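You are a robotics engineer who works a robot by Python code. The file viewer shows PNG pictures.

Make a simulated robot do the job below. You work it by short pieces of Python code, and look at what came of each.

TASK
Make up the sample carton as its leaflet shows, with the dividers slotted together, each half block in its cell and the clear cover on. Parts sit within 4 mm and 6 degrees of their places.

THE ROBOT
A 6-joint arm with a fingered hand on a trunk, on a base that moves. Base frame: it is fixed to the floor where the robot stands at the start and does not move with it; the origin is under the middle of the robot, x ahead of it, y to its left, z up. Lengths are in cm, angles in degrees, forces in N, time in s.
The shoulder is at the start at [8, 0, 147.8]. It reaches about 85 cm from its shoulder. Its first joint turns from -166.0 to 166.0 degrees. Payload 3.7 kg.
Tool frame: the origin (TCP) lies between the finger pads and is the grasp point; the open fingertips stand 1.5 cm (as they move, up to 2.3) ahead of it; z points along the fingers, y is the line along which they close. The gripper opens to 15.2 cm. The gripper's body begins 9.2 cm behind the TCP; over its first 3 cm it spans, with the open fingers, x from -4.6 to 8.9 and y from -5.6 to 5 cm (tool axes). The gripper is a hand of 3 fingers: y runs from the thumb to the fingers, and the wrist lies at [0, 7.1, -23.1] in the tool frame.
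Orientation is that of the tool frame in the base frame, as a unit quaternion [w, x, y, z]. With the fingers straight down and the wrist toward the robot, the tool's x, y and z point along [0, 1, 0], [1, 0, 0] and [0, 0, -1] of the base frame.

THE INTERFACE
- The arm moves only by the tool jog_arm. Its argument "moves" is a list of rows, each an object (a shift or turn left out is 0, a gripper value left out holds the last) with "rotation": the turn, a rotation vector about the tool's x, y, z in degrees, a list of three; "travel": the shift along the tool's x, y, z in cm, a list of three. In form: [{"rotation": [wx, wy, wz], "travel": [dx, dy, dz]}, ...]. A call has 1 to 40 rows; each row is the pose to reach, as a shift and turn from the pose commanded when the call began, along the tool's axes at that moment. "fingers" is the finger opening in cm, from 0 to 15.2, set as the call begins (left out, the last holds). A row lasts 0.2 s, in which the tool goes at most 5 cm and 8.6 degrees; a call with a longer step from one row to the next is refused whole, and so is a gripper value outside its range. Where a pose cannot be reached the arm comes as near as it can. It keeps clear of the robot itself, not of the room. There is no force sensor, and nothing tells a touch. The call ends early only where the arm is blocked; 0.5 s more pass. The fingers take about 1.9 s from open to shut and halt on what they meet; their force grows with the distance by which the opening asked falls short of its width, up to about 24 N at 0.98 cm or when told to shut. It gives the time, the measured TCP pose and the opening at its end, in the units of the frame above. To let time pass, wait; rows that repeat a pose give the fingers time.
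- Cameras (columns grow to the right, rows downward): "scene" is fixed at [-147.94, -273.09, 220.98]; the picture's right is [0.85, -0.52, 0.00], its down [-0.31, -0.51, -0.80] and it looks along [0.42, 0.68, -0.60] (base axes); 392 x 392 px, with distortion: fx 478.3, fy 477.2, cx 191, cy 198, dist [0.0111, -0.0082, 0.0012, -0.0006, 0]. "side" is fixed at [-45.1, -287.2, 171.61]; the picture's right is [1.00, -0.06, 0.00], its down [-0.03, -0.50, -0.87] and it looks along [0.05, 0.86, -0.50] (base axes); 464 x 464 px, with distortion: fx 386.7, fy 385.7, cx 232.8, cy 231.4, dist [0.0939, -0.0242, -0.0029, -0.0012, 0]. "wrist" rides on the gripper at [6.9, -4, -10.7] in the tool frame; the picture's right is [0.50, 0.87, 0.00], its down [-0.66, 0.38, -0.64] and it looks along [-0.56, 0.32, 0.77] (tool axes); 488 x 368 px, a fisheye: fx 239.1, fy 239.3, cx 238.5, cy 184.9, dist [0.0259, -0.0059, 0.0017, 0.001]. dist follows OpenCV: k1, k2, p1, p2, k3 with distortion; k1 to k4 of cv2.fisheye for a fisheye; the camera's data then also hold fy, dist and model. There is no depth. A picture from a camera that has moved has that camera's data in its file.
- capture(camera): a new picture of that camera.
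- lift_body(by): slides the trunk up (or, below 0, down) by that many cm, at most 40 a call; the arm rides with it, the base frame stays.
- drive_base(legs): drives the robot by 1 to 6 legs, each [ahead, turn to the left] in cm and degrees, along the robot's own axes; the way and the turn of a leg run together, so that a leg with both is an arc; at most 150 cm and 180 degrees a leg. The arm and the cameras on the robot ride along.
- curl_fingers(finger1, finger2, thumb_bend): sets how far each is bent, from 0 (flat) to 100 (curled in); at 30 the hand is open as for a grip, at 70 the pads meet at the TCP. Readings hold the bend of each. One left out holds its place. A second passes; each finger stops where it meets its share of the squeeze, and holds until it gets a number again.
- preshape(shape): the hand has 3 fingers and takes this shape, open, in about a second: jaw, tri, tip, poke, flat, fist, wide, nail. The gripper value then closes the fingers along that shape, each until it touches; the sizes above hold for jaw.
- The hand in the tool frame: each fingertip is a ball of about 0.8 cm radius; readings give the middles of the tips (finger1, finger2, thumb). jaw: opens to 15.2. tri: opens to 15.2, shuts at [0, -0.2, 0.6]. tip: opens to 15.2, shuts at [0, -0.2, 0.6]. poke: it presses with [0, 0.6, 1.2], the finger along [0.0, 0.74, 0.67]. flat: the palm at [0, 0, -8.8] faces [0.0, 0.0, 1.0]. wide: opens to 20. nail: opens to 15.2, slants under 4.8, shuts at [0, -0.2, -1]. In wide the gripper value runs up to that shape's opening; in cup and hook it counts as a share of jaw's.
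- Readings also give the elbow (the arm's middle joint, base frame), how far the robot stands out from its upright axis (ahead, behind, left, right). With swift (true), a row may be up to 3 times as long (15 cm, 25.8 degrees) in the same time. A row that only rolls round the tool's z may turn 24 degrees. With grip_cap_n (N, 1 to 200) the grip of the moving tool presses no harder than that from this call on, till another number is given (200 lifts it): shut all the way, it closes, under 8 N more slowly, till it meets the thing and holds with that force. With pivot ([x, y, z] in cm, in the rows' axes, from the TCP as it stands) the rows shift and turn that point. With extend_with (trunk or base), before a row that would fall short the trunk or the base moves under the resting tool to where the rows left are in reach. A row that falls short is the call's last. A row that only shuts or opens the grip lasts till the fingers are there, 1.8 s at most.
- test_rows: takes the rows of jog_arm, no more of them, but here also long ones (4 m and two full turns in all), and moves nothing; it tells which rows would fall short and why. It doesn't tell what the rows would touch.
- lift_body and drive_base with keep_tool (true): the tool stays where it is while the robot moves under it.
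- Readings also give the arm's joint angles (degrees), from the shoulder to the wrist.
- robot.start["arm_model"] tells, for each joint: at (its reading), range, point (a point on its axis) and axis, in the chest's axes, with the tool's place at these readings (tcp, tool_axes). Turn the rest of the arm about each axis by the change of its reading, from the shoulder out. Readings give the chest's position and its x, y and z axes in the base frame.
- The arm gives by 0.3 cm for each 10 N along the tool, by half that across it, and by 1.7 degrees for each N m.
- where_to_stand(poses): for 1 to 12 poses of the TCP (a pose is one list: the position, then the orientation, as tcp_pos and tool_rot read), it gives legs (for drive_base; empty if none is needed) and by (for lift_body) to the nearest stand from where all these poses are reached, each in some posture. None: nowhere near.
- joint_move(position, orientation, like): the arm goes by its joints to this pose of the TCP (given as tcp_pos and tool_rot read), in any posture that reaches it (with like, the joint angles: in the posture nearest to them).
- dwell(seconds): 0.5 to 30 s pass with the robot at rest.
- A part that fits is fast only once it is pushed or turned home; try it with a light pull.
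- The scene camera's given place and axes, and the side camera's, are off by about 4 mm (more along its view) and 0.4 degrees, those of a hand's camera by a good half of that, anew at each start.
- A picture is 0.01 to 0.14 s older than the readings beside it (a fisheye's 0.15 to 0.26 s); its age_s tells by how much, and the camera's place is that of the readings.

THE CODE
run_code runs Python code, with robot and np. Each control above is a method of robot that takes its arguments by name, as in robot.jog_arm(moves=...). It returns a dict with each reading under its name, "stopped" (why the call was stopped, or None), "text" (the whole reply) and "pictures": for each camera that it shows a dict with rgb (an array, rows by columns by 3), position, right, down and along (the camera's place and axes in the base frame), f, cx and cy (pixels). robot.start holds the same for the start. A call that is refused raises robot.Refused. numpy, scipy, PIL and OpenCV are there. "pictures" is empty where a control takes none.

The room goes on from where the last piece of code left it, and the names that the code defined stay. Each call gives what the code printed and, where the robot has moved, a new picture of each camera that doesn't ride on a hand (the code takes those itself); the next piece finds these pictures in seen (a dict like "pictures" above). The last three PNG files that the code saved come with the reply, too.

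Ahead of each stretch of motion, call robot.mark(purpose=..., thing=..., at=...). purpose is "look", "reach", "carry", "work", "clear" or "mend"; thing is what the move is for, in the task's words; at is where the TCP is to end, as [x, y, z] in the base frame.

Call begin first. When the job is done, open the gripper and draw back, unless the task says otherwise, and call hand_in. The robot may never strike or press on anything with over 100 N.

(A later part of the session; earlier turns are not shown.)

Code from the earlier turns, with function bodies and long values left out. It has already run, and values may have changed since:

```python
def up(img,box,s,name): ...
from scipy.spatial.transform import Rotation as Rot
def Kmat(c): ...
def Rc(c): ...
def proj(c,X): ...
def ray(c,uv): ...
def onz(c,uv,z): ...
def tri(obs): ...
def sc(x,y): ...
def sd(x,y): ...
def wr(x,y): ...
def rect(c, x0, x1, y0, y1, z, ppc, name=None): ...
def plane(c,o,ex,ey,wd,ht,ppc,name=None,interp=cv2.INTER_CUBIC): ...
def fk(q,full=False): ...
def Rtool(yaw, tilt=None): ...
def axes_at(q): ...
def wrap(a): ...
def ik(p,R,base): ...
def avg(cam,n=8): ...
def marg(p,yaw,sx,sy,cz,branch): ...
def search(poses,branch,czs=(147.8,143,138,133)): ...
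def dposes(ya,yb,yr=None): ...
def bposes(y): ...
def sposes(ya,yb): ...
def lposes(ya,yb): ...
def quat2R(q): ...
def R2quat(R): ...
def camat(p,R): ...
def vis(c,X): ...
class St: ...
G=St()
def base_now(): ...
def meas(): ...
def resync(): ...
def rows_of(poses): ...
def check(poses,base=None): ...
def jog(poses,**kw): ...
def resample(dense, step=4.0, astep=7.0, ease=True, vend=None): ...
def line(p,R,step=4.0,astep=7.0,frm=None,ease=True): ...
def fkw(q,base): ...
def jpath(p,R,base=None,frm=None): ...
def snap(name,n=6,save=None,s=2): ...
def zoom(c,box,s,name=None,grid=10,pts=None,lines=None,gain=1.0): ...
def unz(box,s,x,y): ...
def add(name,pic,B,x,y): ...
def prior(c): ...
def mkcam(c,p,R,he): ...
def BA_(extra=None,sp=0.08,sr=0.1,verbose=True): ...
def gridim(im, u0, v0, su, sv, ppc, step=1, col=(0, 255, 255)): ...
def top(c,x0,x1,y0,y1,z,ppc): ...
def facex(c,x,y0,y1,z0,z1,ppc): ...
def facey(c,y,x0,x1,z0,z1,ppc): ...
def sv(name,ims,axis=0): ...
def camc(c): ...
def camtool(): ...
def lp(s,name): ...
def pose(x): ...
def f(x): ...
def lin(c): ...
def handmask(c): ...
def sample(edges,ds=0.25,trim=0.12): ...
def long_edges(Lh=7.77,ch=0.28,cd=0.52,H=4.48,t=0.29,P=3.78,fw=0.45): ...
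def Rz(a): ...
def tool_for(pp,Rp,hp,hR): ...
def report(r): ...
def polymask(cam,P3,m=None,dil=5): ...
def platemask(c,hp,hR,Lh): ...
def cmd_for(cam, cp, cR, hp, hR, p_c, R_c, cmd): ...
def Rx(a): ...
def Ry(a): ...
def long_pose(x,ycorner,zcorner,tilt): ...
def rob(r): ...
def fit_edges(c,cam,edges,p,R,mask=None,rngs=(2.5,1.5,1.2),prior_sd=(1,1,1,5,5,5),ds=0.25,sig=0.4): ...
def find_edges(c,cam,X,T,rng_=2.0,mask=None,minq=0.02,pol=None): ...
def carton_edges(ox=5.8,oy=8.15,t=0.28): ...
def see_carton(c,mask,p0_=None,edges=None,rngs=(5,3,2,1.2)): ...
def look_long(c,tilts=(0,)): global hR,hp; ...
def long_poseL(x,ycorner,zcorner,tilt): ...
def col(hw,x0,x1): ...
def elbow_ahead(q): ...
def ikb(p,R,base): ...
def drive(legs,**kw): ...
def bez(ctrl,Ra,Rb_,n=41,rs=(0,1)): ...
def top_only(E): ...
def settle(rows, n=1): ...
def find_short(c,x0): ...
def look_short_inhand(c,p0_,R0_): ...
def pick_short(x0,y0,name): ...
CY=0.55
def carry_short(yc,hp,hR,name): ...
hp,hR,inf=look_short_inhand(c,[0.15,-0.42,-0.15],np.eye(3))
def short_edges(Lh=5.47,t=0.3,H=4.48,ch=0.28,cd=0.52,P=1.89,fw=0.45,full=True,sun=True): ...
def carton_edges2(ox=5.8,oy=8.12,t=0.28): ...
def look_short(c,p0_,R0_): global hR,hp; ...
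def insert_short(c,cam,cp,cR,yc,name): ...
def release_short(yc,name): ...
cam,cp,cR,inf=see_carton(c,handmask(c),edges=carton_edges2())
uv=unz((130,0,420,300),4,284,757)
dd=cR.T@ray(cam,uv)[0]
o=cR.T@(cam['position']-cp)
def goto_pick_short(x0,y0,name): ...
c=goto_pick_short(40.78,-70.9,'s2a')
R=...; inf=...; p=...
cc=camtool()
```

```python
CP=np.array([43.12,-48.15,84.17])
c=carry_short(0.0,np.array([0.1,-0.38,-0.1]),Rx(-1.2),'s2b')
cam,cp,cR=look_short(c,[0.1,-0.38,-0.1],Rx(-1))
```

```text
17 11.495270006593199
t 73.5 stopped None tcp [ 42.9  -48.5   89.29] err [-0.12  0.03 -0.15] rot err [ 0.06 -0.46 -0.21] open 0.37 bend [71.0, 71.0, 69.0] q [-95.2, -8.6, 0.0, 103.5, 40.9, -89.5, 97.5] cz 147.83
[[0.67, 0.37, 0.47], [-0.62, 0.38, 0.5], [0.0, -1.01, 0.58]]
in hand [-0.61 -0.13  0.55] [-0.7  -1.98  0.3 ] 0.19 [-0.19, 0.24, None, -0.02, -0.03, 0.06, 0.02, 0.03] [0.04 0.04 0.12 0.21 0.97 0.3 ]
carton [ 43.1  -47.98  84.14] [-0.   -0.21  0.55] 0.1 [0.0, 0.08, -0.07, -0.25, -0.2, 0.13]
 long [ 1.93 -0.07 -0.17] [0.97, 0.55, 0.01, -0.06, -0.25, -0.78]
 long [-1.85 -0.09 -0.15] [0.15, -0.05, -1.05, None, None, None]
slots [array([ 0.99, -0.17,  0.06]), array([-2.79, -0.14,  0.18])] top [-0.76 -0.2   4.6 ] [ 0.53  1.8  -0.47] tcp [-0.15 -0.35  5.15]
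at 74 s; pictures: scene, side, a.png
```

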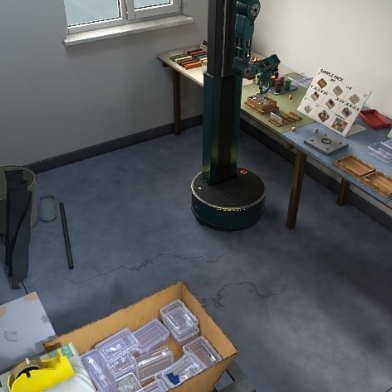

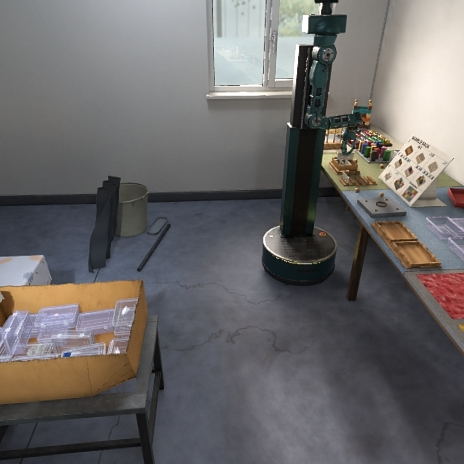

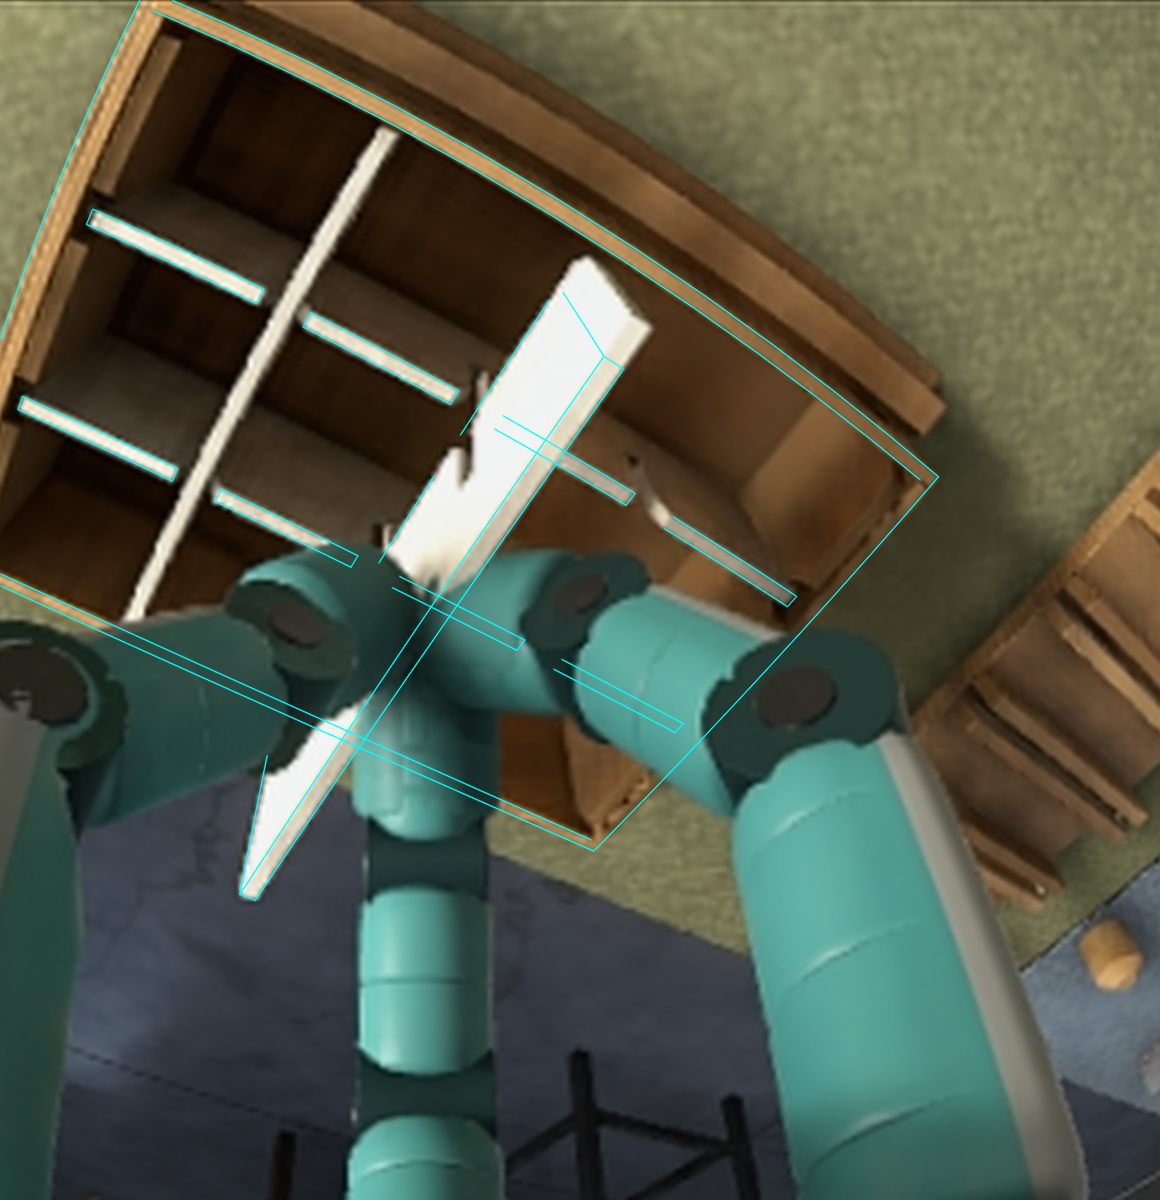

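```python
def look_short_inhand(c,p0_,R0_):
    best=None
    for du in (0,-0.15,0.15,0.3):
      for a in (0,-2.5,2.5):
        t=fit_edges(c,camtool(),short_edges(t=0.32),np.array(p0_)+[du,0,0],Ry(a)@R0_,handmask(c),rngs=(5,3,2,1.2),prior_sd=(0.5,0.15,0.3,4,4,4))
        s_=np.mean([min(abs(v),0.3) if v is not None else 3 for v in t[2]['per']])+0.2*np.linalg.norm(t[0]-p0_)
        if best is None or s_<best[0]: best=(s_,)+t
    _,p,R,inf=best; print('in hand',p,np.degrees(Rot.from_matrix(R).as_rotvec()),round(inf['mad'],2),inf['per'])
    return p,R,inf
def grid_edges(shorts=(),z=-0.15,P=3.78,fw=0.45,h=0.15,Lh=7.49,rim=True):
    E=[]
    for x in (1.89,-1.89):
        for a,b in [(-Lh,-P-fw),(-P+fw,-fw),(fw,P-fw),(P+fw,Lh)]:
            E+=[((x-h,a,z),(x-h,b,z),(1,0,0)),((x+h,a,z),(x+h,b,z),(-1,0,0)),((x-h,a,z),(x+h,a,z),(0,1,0),3)]
        E+=[((x-h,Lh,z),(x+h,Lh,z),(0,-1,0),3)]
    for y in shorts:
        for a,b in [(-5.4,-2.2),(-1.6,1.6),(2.2,5.4)]: E+=[((a,y-h,z),(b,y-h,z),(0,1,0)),((a,y+h,z),(b,y+h,z),(0,-1,0))]
    if rim: E+=[e for i,e in enumerate(carton_edges2()) if i in (0,1,3)]+[((-5.52,-7.84,0),(5.52,-7.84,0),(0,-1,0))][:0]
    return E
def see_grid(c,m,shorts,p0_=None,R0_=None):
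    cam=camc(c); best=None
    for off in ([0,0,0],[0.15,0.15,0],[-0.15,0.15,0],[0.15,-0.15,0],[-0.15,-0.15,0]):
        p,R,inf=fit_edges(c,cam,grid_edges(shorts),(CP if p0_ is None else p0_)+off,Rz(CY),m,rngs=(4,2.5,1.5,1.2),prior_sd=(0.3,0.3,0.15,0.1,0.1,0.4))
        v=[min(abs(v),0.6) for v in inf['per'] if v is not None]; s_=np.mean(v)-0.002*inf['n']
        if best is None or s_<best[0]: best=(s_,p,R,inf)
    print('grid',best[1],np.degrees(Rot.from_matrix(best[2]).as_rotvec()),best[3]['n'],round(best[3]['mad'],2))
    return (cam,)+best[1:]
def look_short(c,p0_,R0_,shorts):
    global hp,hR
    hp,hR,inf=look_short_inhand(c,p0_,R0_); l1=inf['lines']
    cam,cp,cR,inf=see_grid(c,platemask(c,hp,hR,5.5),shorts)
    Pp=cam['p']+cam['Rt']@hp; PR=cam['Rt']@hR
    print('slots',[cR.T@(Pp+PR@[u,0,4.48]-cp) for u in (1.89,-1.89)],'top',cR.T@(Pp-cp),np.degrees(Rot.from_matrix(cR.T@PR@Rtool(270).T).as_rotvec()),'tcp',cR.T@(cam['p']-cp))
    zoom(cam,(130,0,420,300),4,'a.png',lines=inf['lines']+[(cam['p']+cam['Rt']@a,cam['p']+cam['Rt']@b_) for a,b_ in l1])
    return cam,cp,cR
cam,cp,cR=look_short(c,[0.05,-0.36,-0.1],Rx(-1),(3.78,))
```

```text
in hand [ 0.13 -0.35 -0.17] [-1.51 -0.96  0.05] 0.22 [-0.23, 1.02, 0.01, 0.05, -0.01, 0.21, 0.04, -0.04]
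grid [ 43.09 -48.07  84.02] [0.14 0.22 0.53] 360 0.16
slots [array([1.81, 0.07, 0.96]), array([-1.97,  0.08,  0.98])] top [-0.06  0.11  5.45] [-0.42  0.35 -0.21] tcp [-0.18 -0.24  5.27]
at 74 s; pictures: a.png
```

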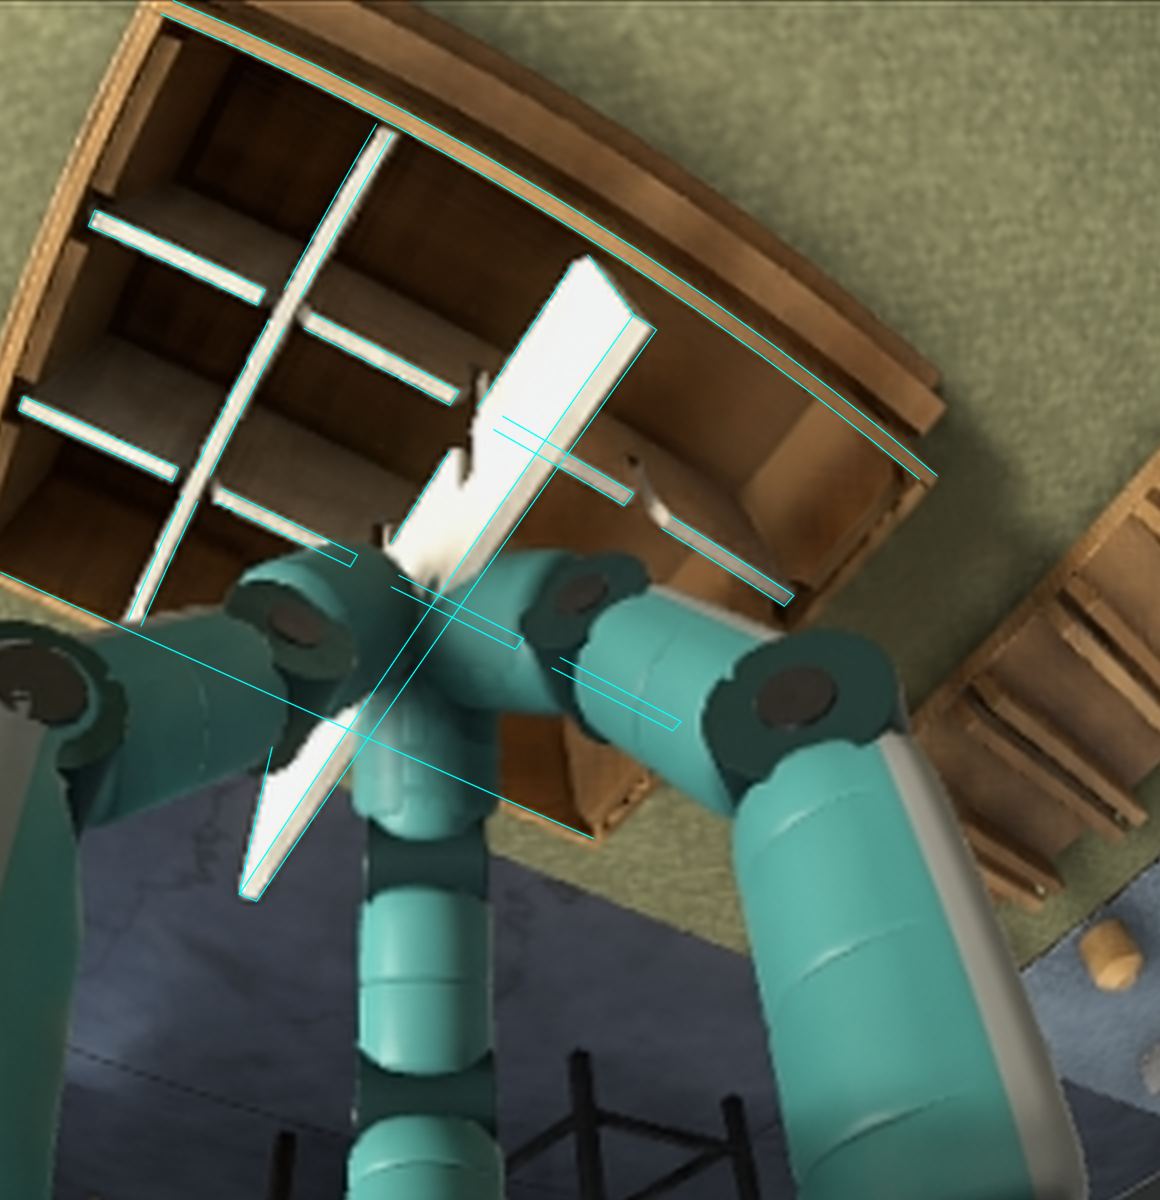

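```python
c=insert_short(c,cam,cp,cR,0.03,'s2c')
cam,cp,cR=look_short(c,hp,hR,(3.78,))
```

```text
25.093476947919612
t 75.4 stopped None tcp [ 43.05 -48.49  85.13] err [-0.02  0.11  0.05] rot err [-0.02 -0.35  0.15] open 0.37 bend [71.0, 71.0, 69.0] q [-94.5, -7.5, 0.0, 93.2, 41.8, -83.1, 90.4] cz 147.83
in hand [ 0.09 -0.27  0.1 ] [-1.41 -3.12  0.82] 0.27 [-0.25, 0.77, -0.01, 0.0, -0.04, 0.2, 0.04, -0.06]
grid [ 43.18 -48.07  83.97] [0.05 0.2  0.64] 316 0.14
slots [array([ 1.73, -0.04, -3.48]), array([-2.05, -0.  , -3.33])] top [ 0.02 -0.04  1.07] [ 0.18  2.29 -0.53] tcp [-0.07 -0.31  1.16]
at 75 s; pictures: scene, side, a.png
```

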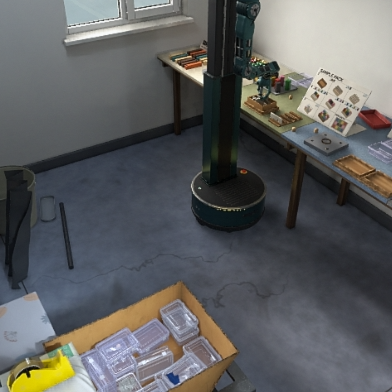

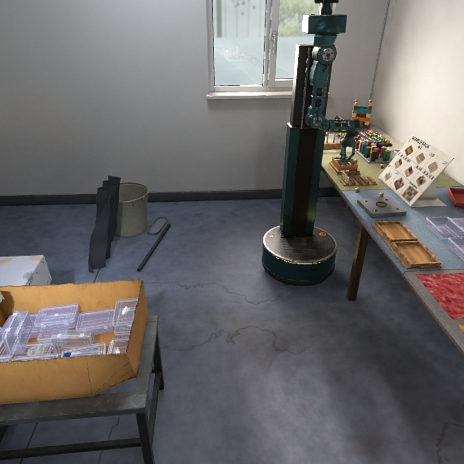

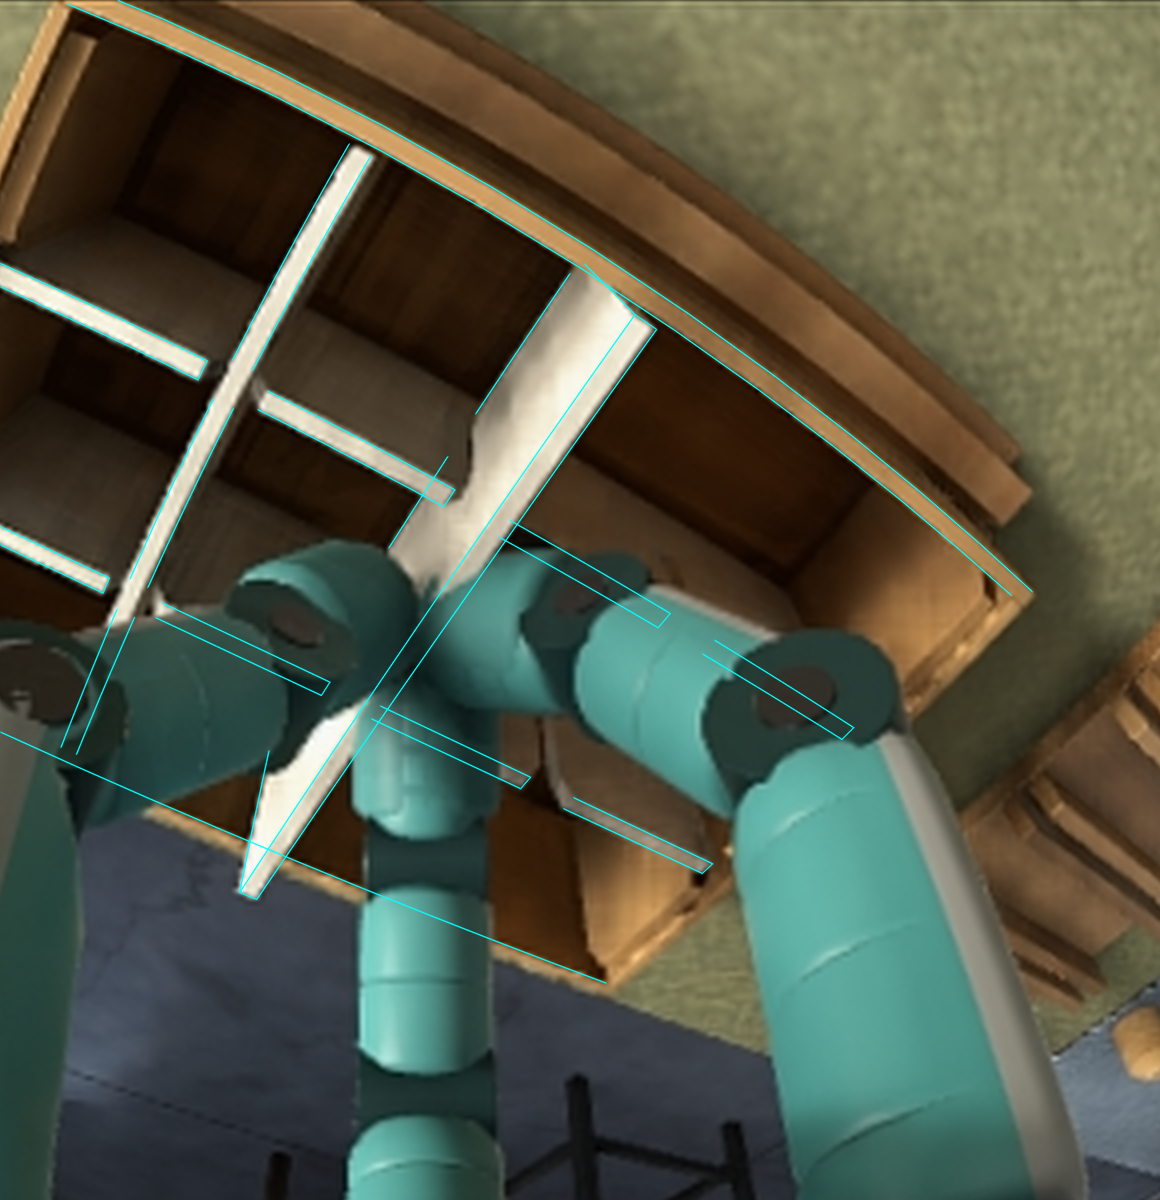

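```python
def release_short(shorts,name):
    pa,Ra=G.p.copy(),G.R.copy()
    robot.mark(purpose='clear',thing='short divider',at=[float(v) for v in pa+[0,0,2.2]])
    jog([(pa+[0,0,0.15],Ra),(pa+[0,0,0.7],Ra),(pa+[0,0,1.6],Ra),(pa+[0,0,2.1],Ra),(pa+[0,0,2.2],Ra)],fingers=1.5)
    c=snap(name,n=6)
    cam,cp,cR,inf=see_grid(c,handmask(c),shorts)
    zoom(cam,(130,0,420,300),4,'a.png',pts=[cp+cR@[x,y,-0.15] for x in (-5.46,5.46) for y in shorts])
    return c
c=release_short((3.78,0),'s2d')
```

```text
t 76.8 stopped None tcp [ 42.97 -48.52  87.3 ] err [-0.1   0.08  0.02] rot err [-0.02 -0.35  0.15] open 1.65 bend [67.0, 67.0, 65.0] q [-94.6, -8.2, 0.0, 98.4, 41.5, -86.5, 93.4] cz 147.83
grid [ 43.11 -48.04  84.13] [-0.03  0.22  0.61] 398 0.15
at 77 s; pictures: scene, side, a.png
```

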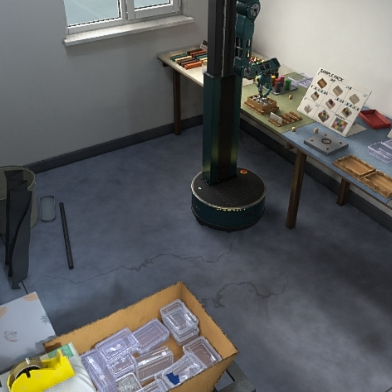

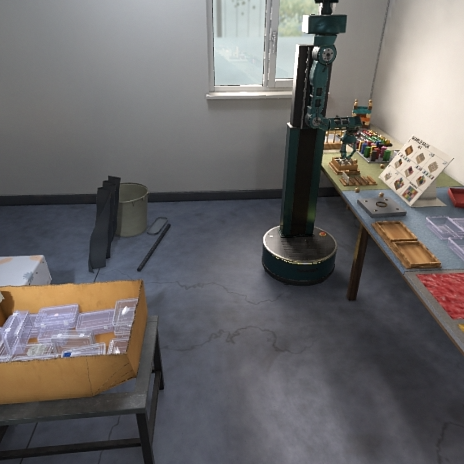

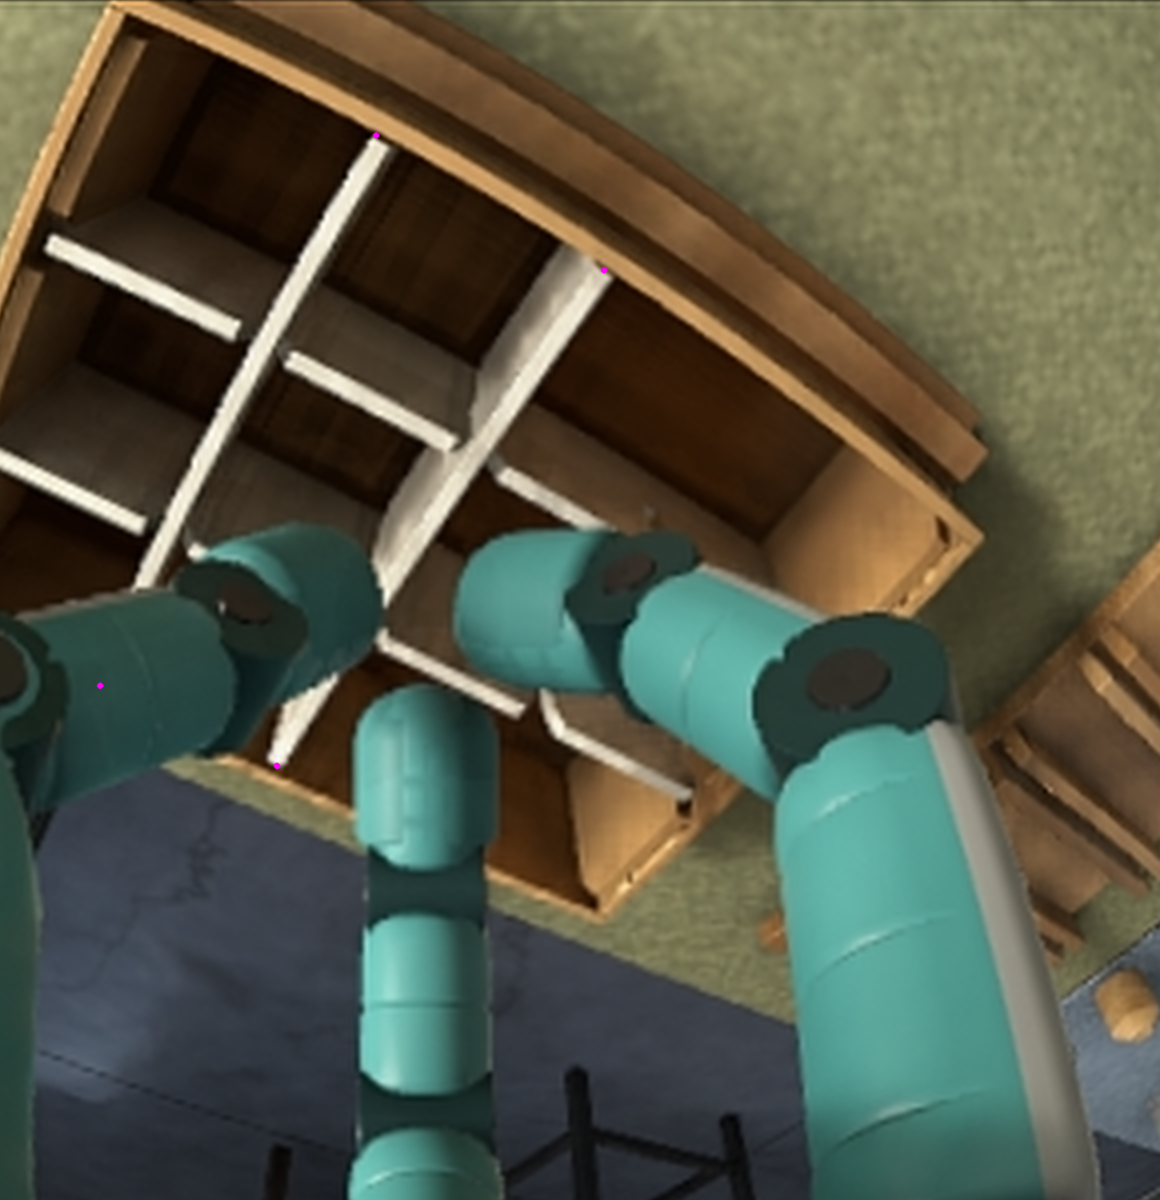

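```python
c=goto_pick_short(36.8,-70.95,'s3a')
if c is not None:
    p,R,inf=fit_edges(c,camtool(),short_edges(sun=False)[:6],[0.1,-0.42,-0.1],np.eye(3),handmask(c),rngs=(5,3,2,1.2),prior_sd=(1,0.3,0.5,3,0.1,4)); print(p,np.degrees(Rot.from_matrix(R).as_rotvec()),inf['per'])
    cc=camtool(); cc['rgb']=c['rgb']; zoom(cc,(160,30,345,250),4,'a.png',lines=inf['lines'])
```

```text
15 3.569514140335019
t 80.2 stopped None tcp [ 36.36 -70.94  83.67] err [-0.06  0.01 -0.01] rot err [-0.16 -0.33  0.05] open 2.73 bend [63.0, 64.0, 63.0] q [-40.8, -20.6, 0.0, 100.7, 35.5, -56.5, 117.6] cz 147.83
t 81.7 stopped None tcp [ 36.37 -70.94  83.72] err [-0.05  0.01  0.04] rot err [-0.16 -0.33  0.05] open 0.53 bend [69.0, 70.0, 67.0] q [-40.8, -20.6, 0.0, 100.9, 35.5, -56.5, 117.6] cz 147.83
[[0.88, 0.54, 0.65], [-0.69, 0.4, 0.72], [-0.05, -1.36, 0.59]]
[ 0.25 -0.44 -0.12] [ 0.06 -0.01 -0.14] [0.0, -0.01, -0.62, -0.04, -0.08, -0.04]
at 82 s; pictures: scene, side, a.png
```

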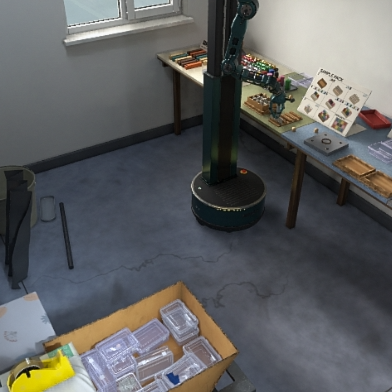

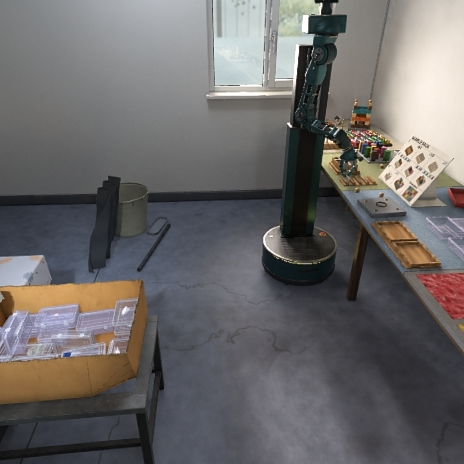

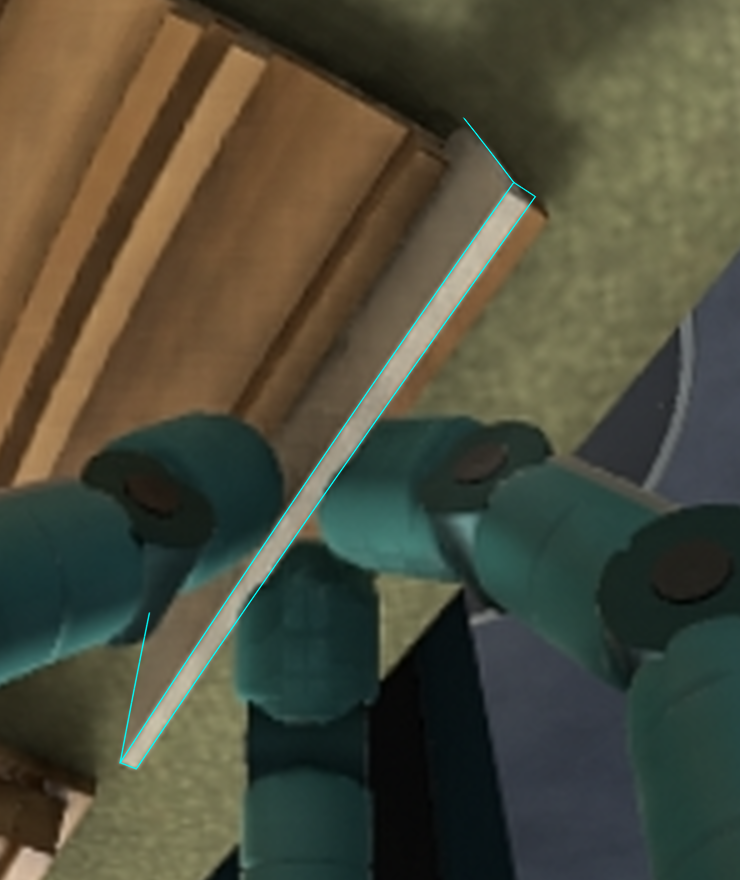

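```python
CP=np.array([43.12,-48.1,84.12])
c=carry_short(-3.78,np.array([0.1,-0.38,-0.1]),Rx(-1.2),'s3b')
if c is not None: cam,cp,cR=look_short(c,[0.12,-0.4,-0.12],Rx(-1),(3.78,0))
```

```text
17 3.1359312734852693
t 85.3 stopped None tcp [ 42.9  -52.26  89.33] err [-0.16 -0.   -0.06] rot err [-0.17  0.11 -0.09] open 0.55 bend [71.0, 71.0, 68.0] q [-86.4, -8.4, 0.0, 103.3, 41.2, -95.6, 91.2] cz 147.83
[[0.64, 0.44, 0.43], [-0.63, 0.35, 0.5], [0.0, -1.02, 0.45]]
in hand [ 0.18 -0.38 -0.19] [-1.8  -0.13  1.02] 0.2 [-0.18, 0.98, 0.08, 0.02, 0.02, 0.13, 0.03, -0.03]
grid [ 43.07 -48.    84.09] [0.07 0.31 0.65] 418 0.19
slots [array([ 1.9 , -3.81,  0.98]), array([-1.88, -3.73,  0.97])] top [ 0.01 -3.7   5.45] [-0.84 -0.08 -1.23] tcp [-0.17 -4.08  5.25]
at 85 s; pictures: scene, side, a.png
```

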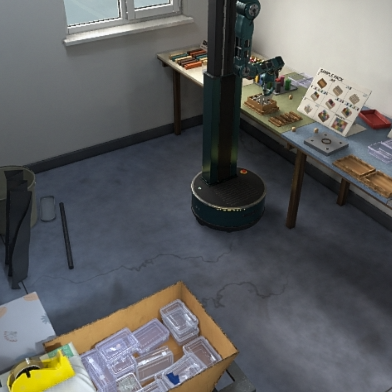

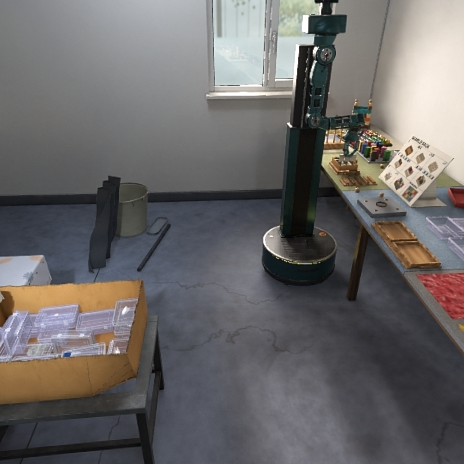

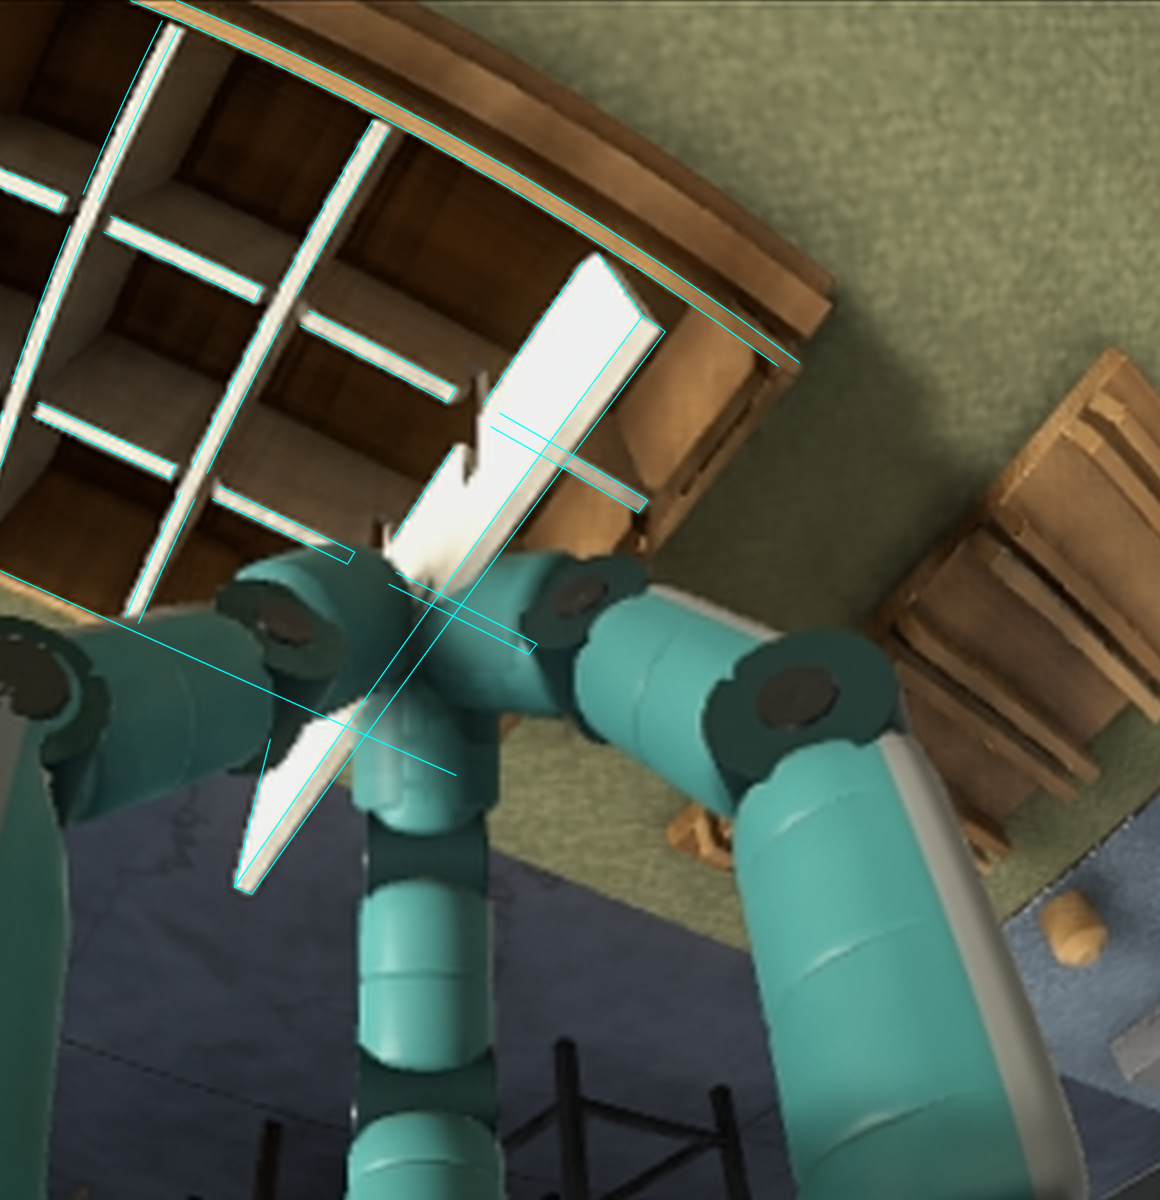

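```python
c=insert_short(c,cam,cp,cR,-3.77,'s3c')
cam,cp,cR=look_short(c,hp,hR,(3.78,0))
```

```text
18.74649060659047
t 87.2 stopped None tcp [ 42.85 -52.37  85.12] err [-0.19 -0.05  0.08] rot err [ 0.24 -0.1   0.17] open 0.55 bend [71.0, 71.0, 68.0] q [-85.1, -7.1, 0.0, 92.4, 41.9, -90.3, 82.7] cz 147.83
in hand [ 0.16 -0.33 -0.04] [-1.63 -1.4   1.39] 0.22 [-0.2, 0.83, -0.09, -0.0, -0.12, 0.09, 0.01, -0.05]
grid [ 43.06 -47.95  83.98] [0.02 0.42 0.65] 370 0.18
slots [array([ 1.76, -3.86, -3.39]), array([-2.01, -3.85, -3.32])] top [-0.05 -3.9   1.12] [ 0.55  0.99 -0.09] tcp [-0.2  -4.24  1.06]
at 87 s; pictures: scene, side, a.png
```

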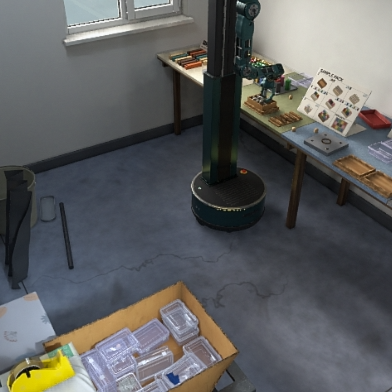

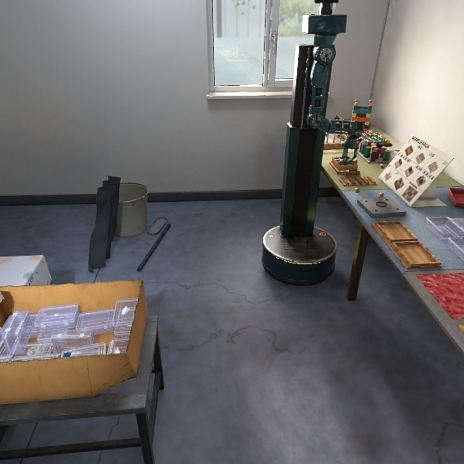

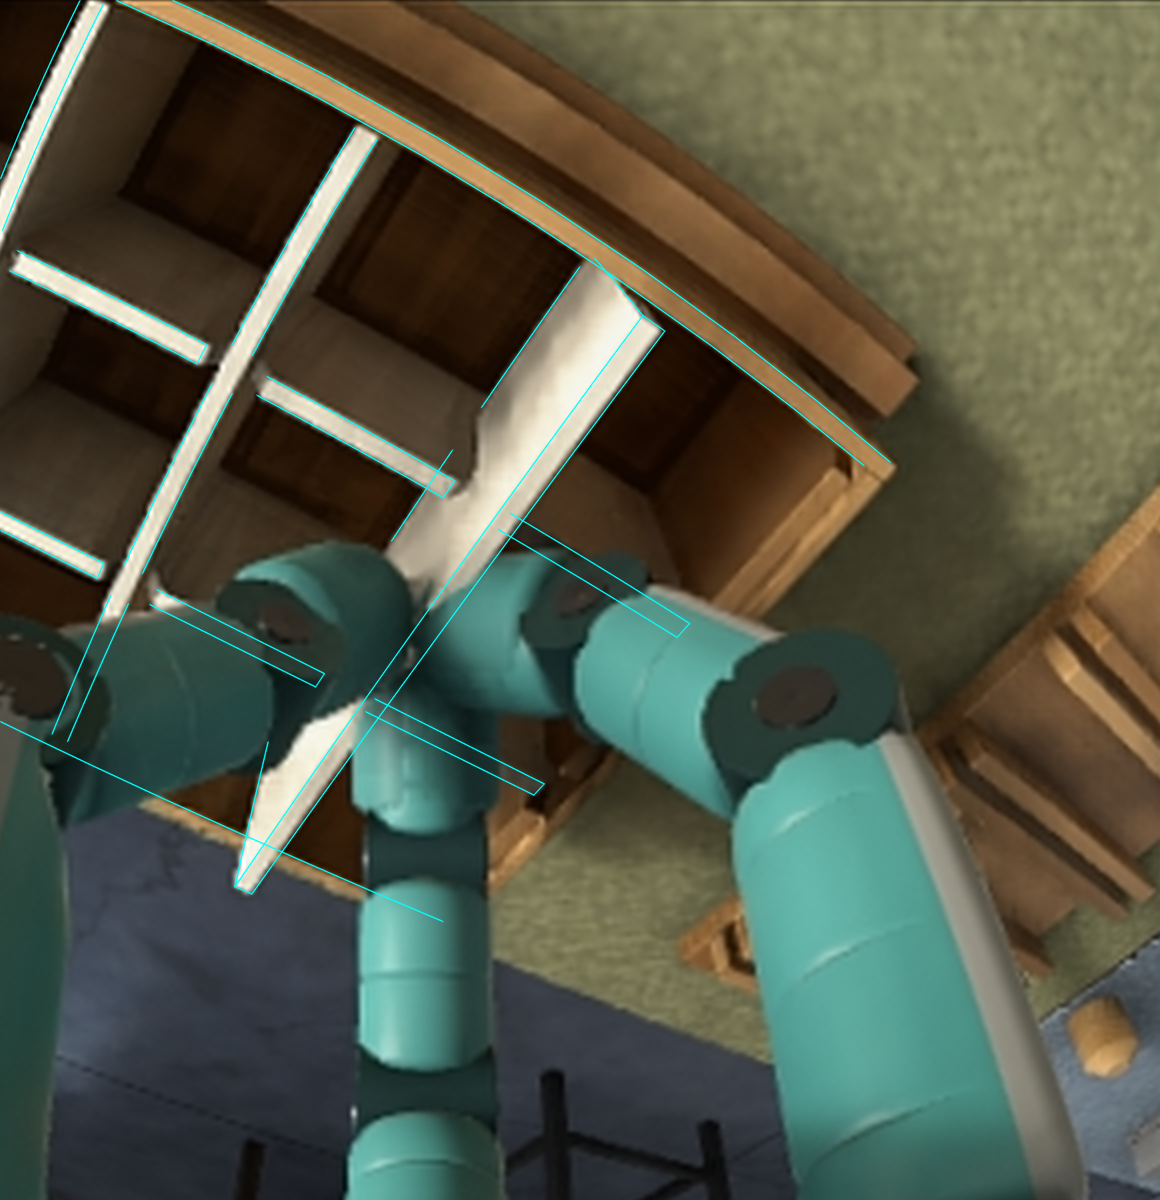

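```python
c=release_short((3.78,0,-3.78),'s3d')
ZB=((180,100,340,210),8)
zoom(G.pics['w1'],*ZB,'b.png',gain=1.3)
ZB0=((430,110,488,215),10)
sv('c.png',[zoom(G.pics['w0'],*ZB0,gain=1.3),zoom(G.pics['w3'],(425,140,488,245),10,gain=1.3)],1)
```

```text
t 88.7 stopped None tcp [ 43.16 -52.29  87.22] err [ 0.12  0.03 -0.02] rot err [ 0.24 -0.1   0.17] open 1.46 bend [67.0, 67.0, 66.0] q [-85.3, -7.5, 0.0, 97.5, 42.1, -93.6, 85.9] cz 147.83
grid [ 43.21 -48.09  84.12] [0.09 0.23 0.6 ] 472 0.19
at 89 s; pictures: scene, side, a.png, b.png, c.png
```

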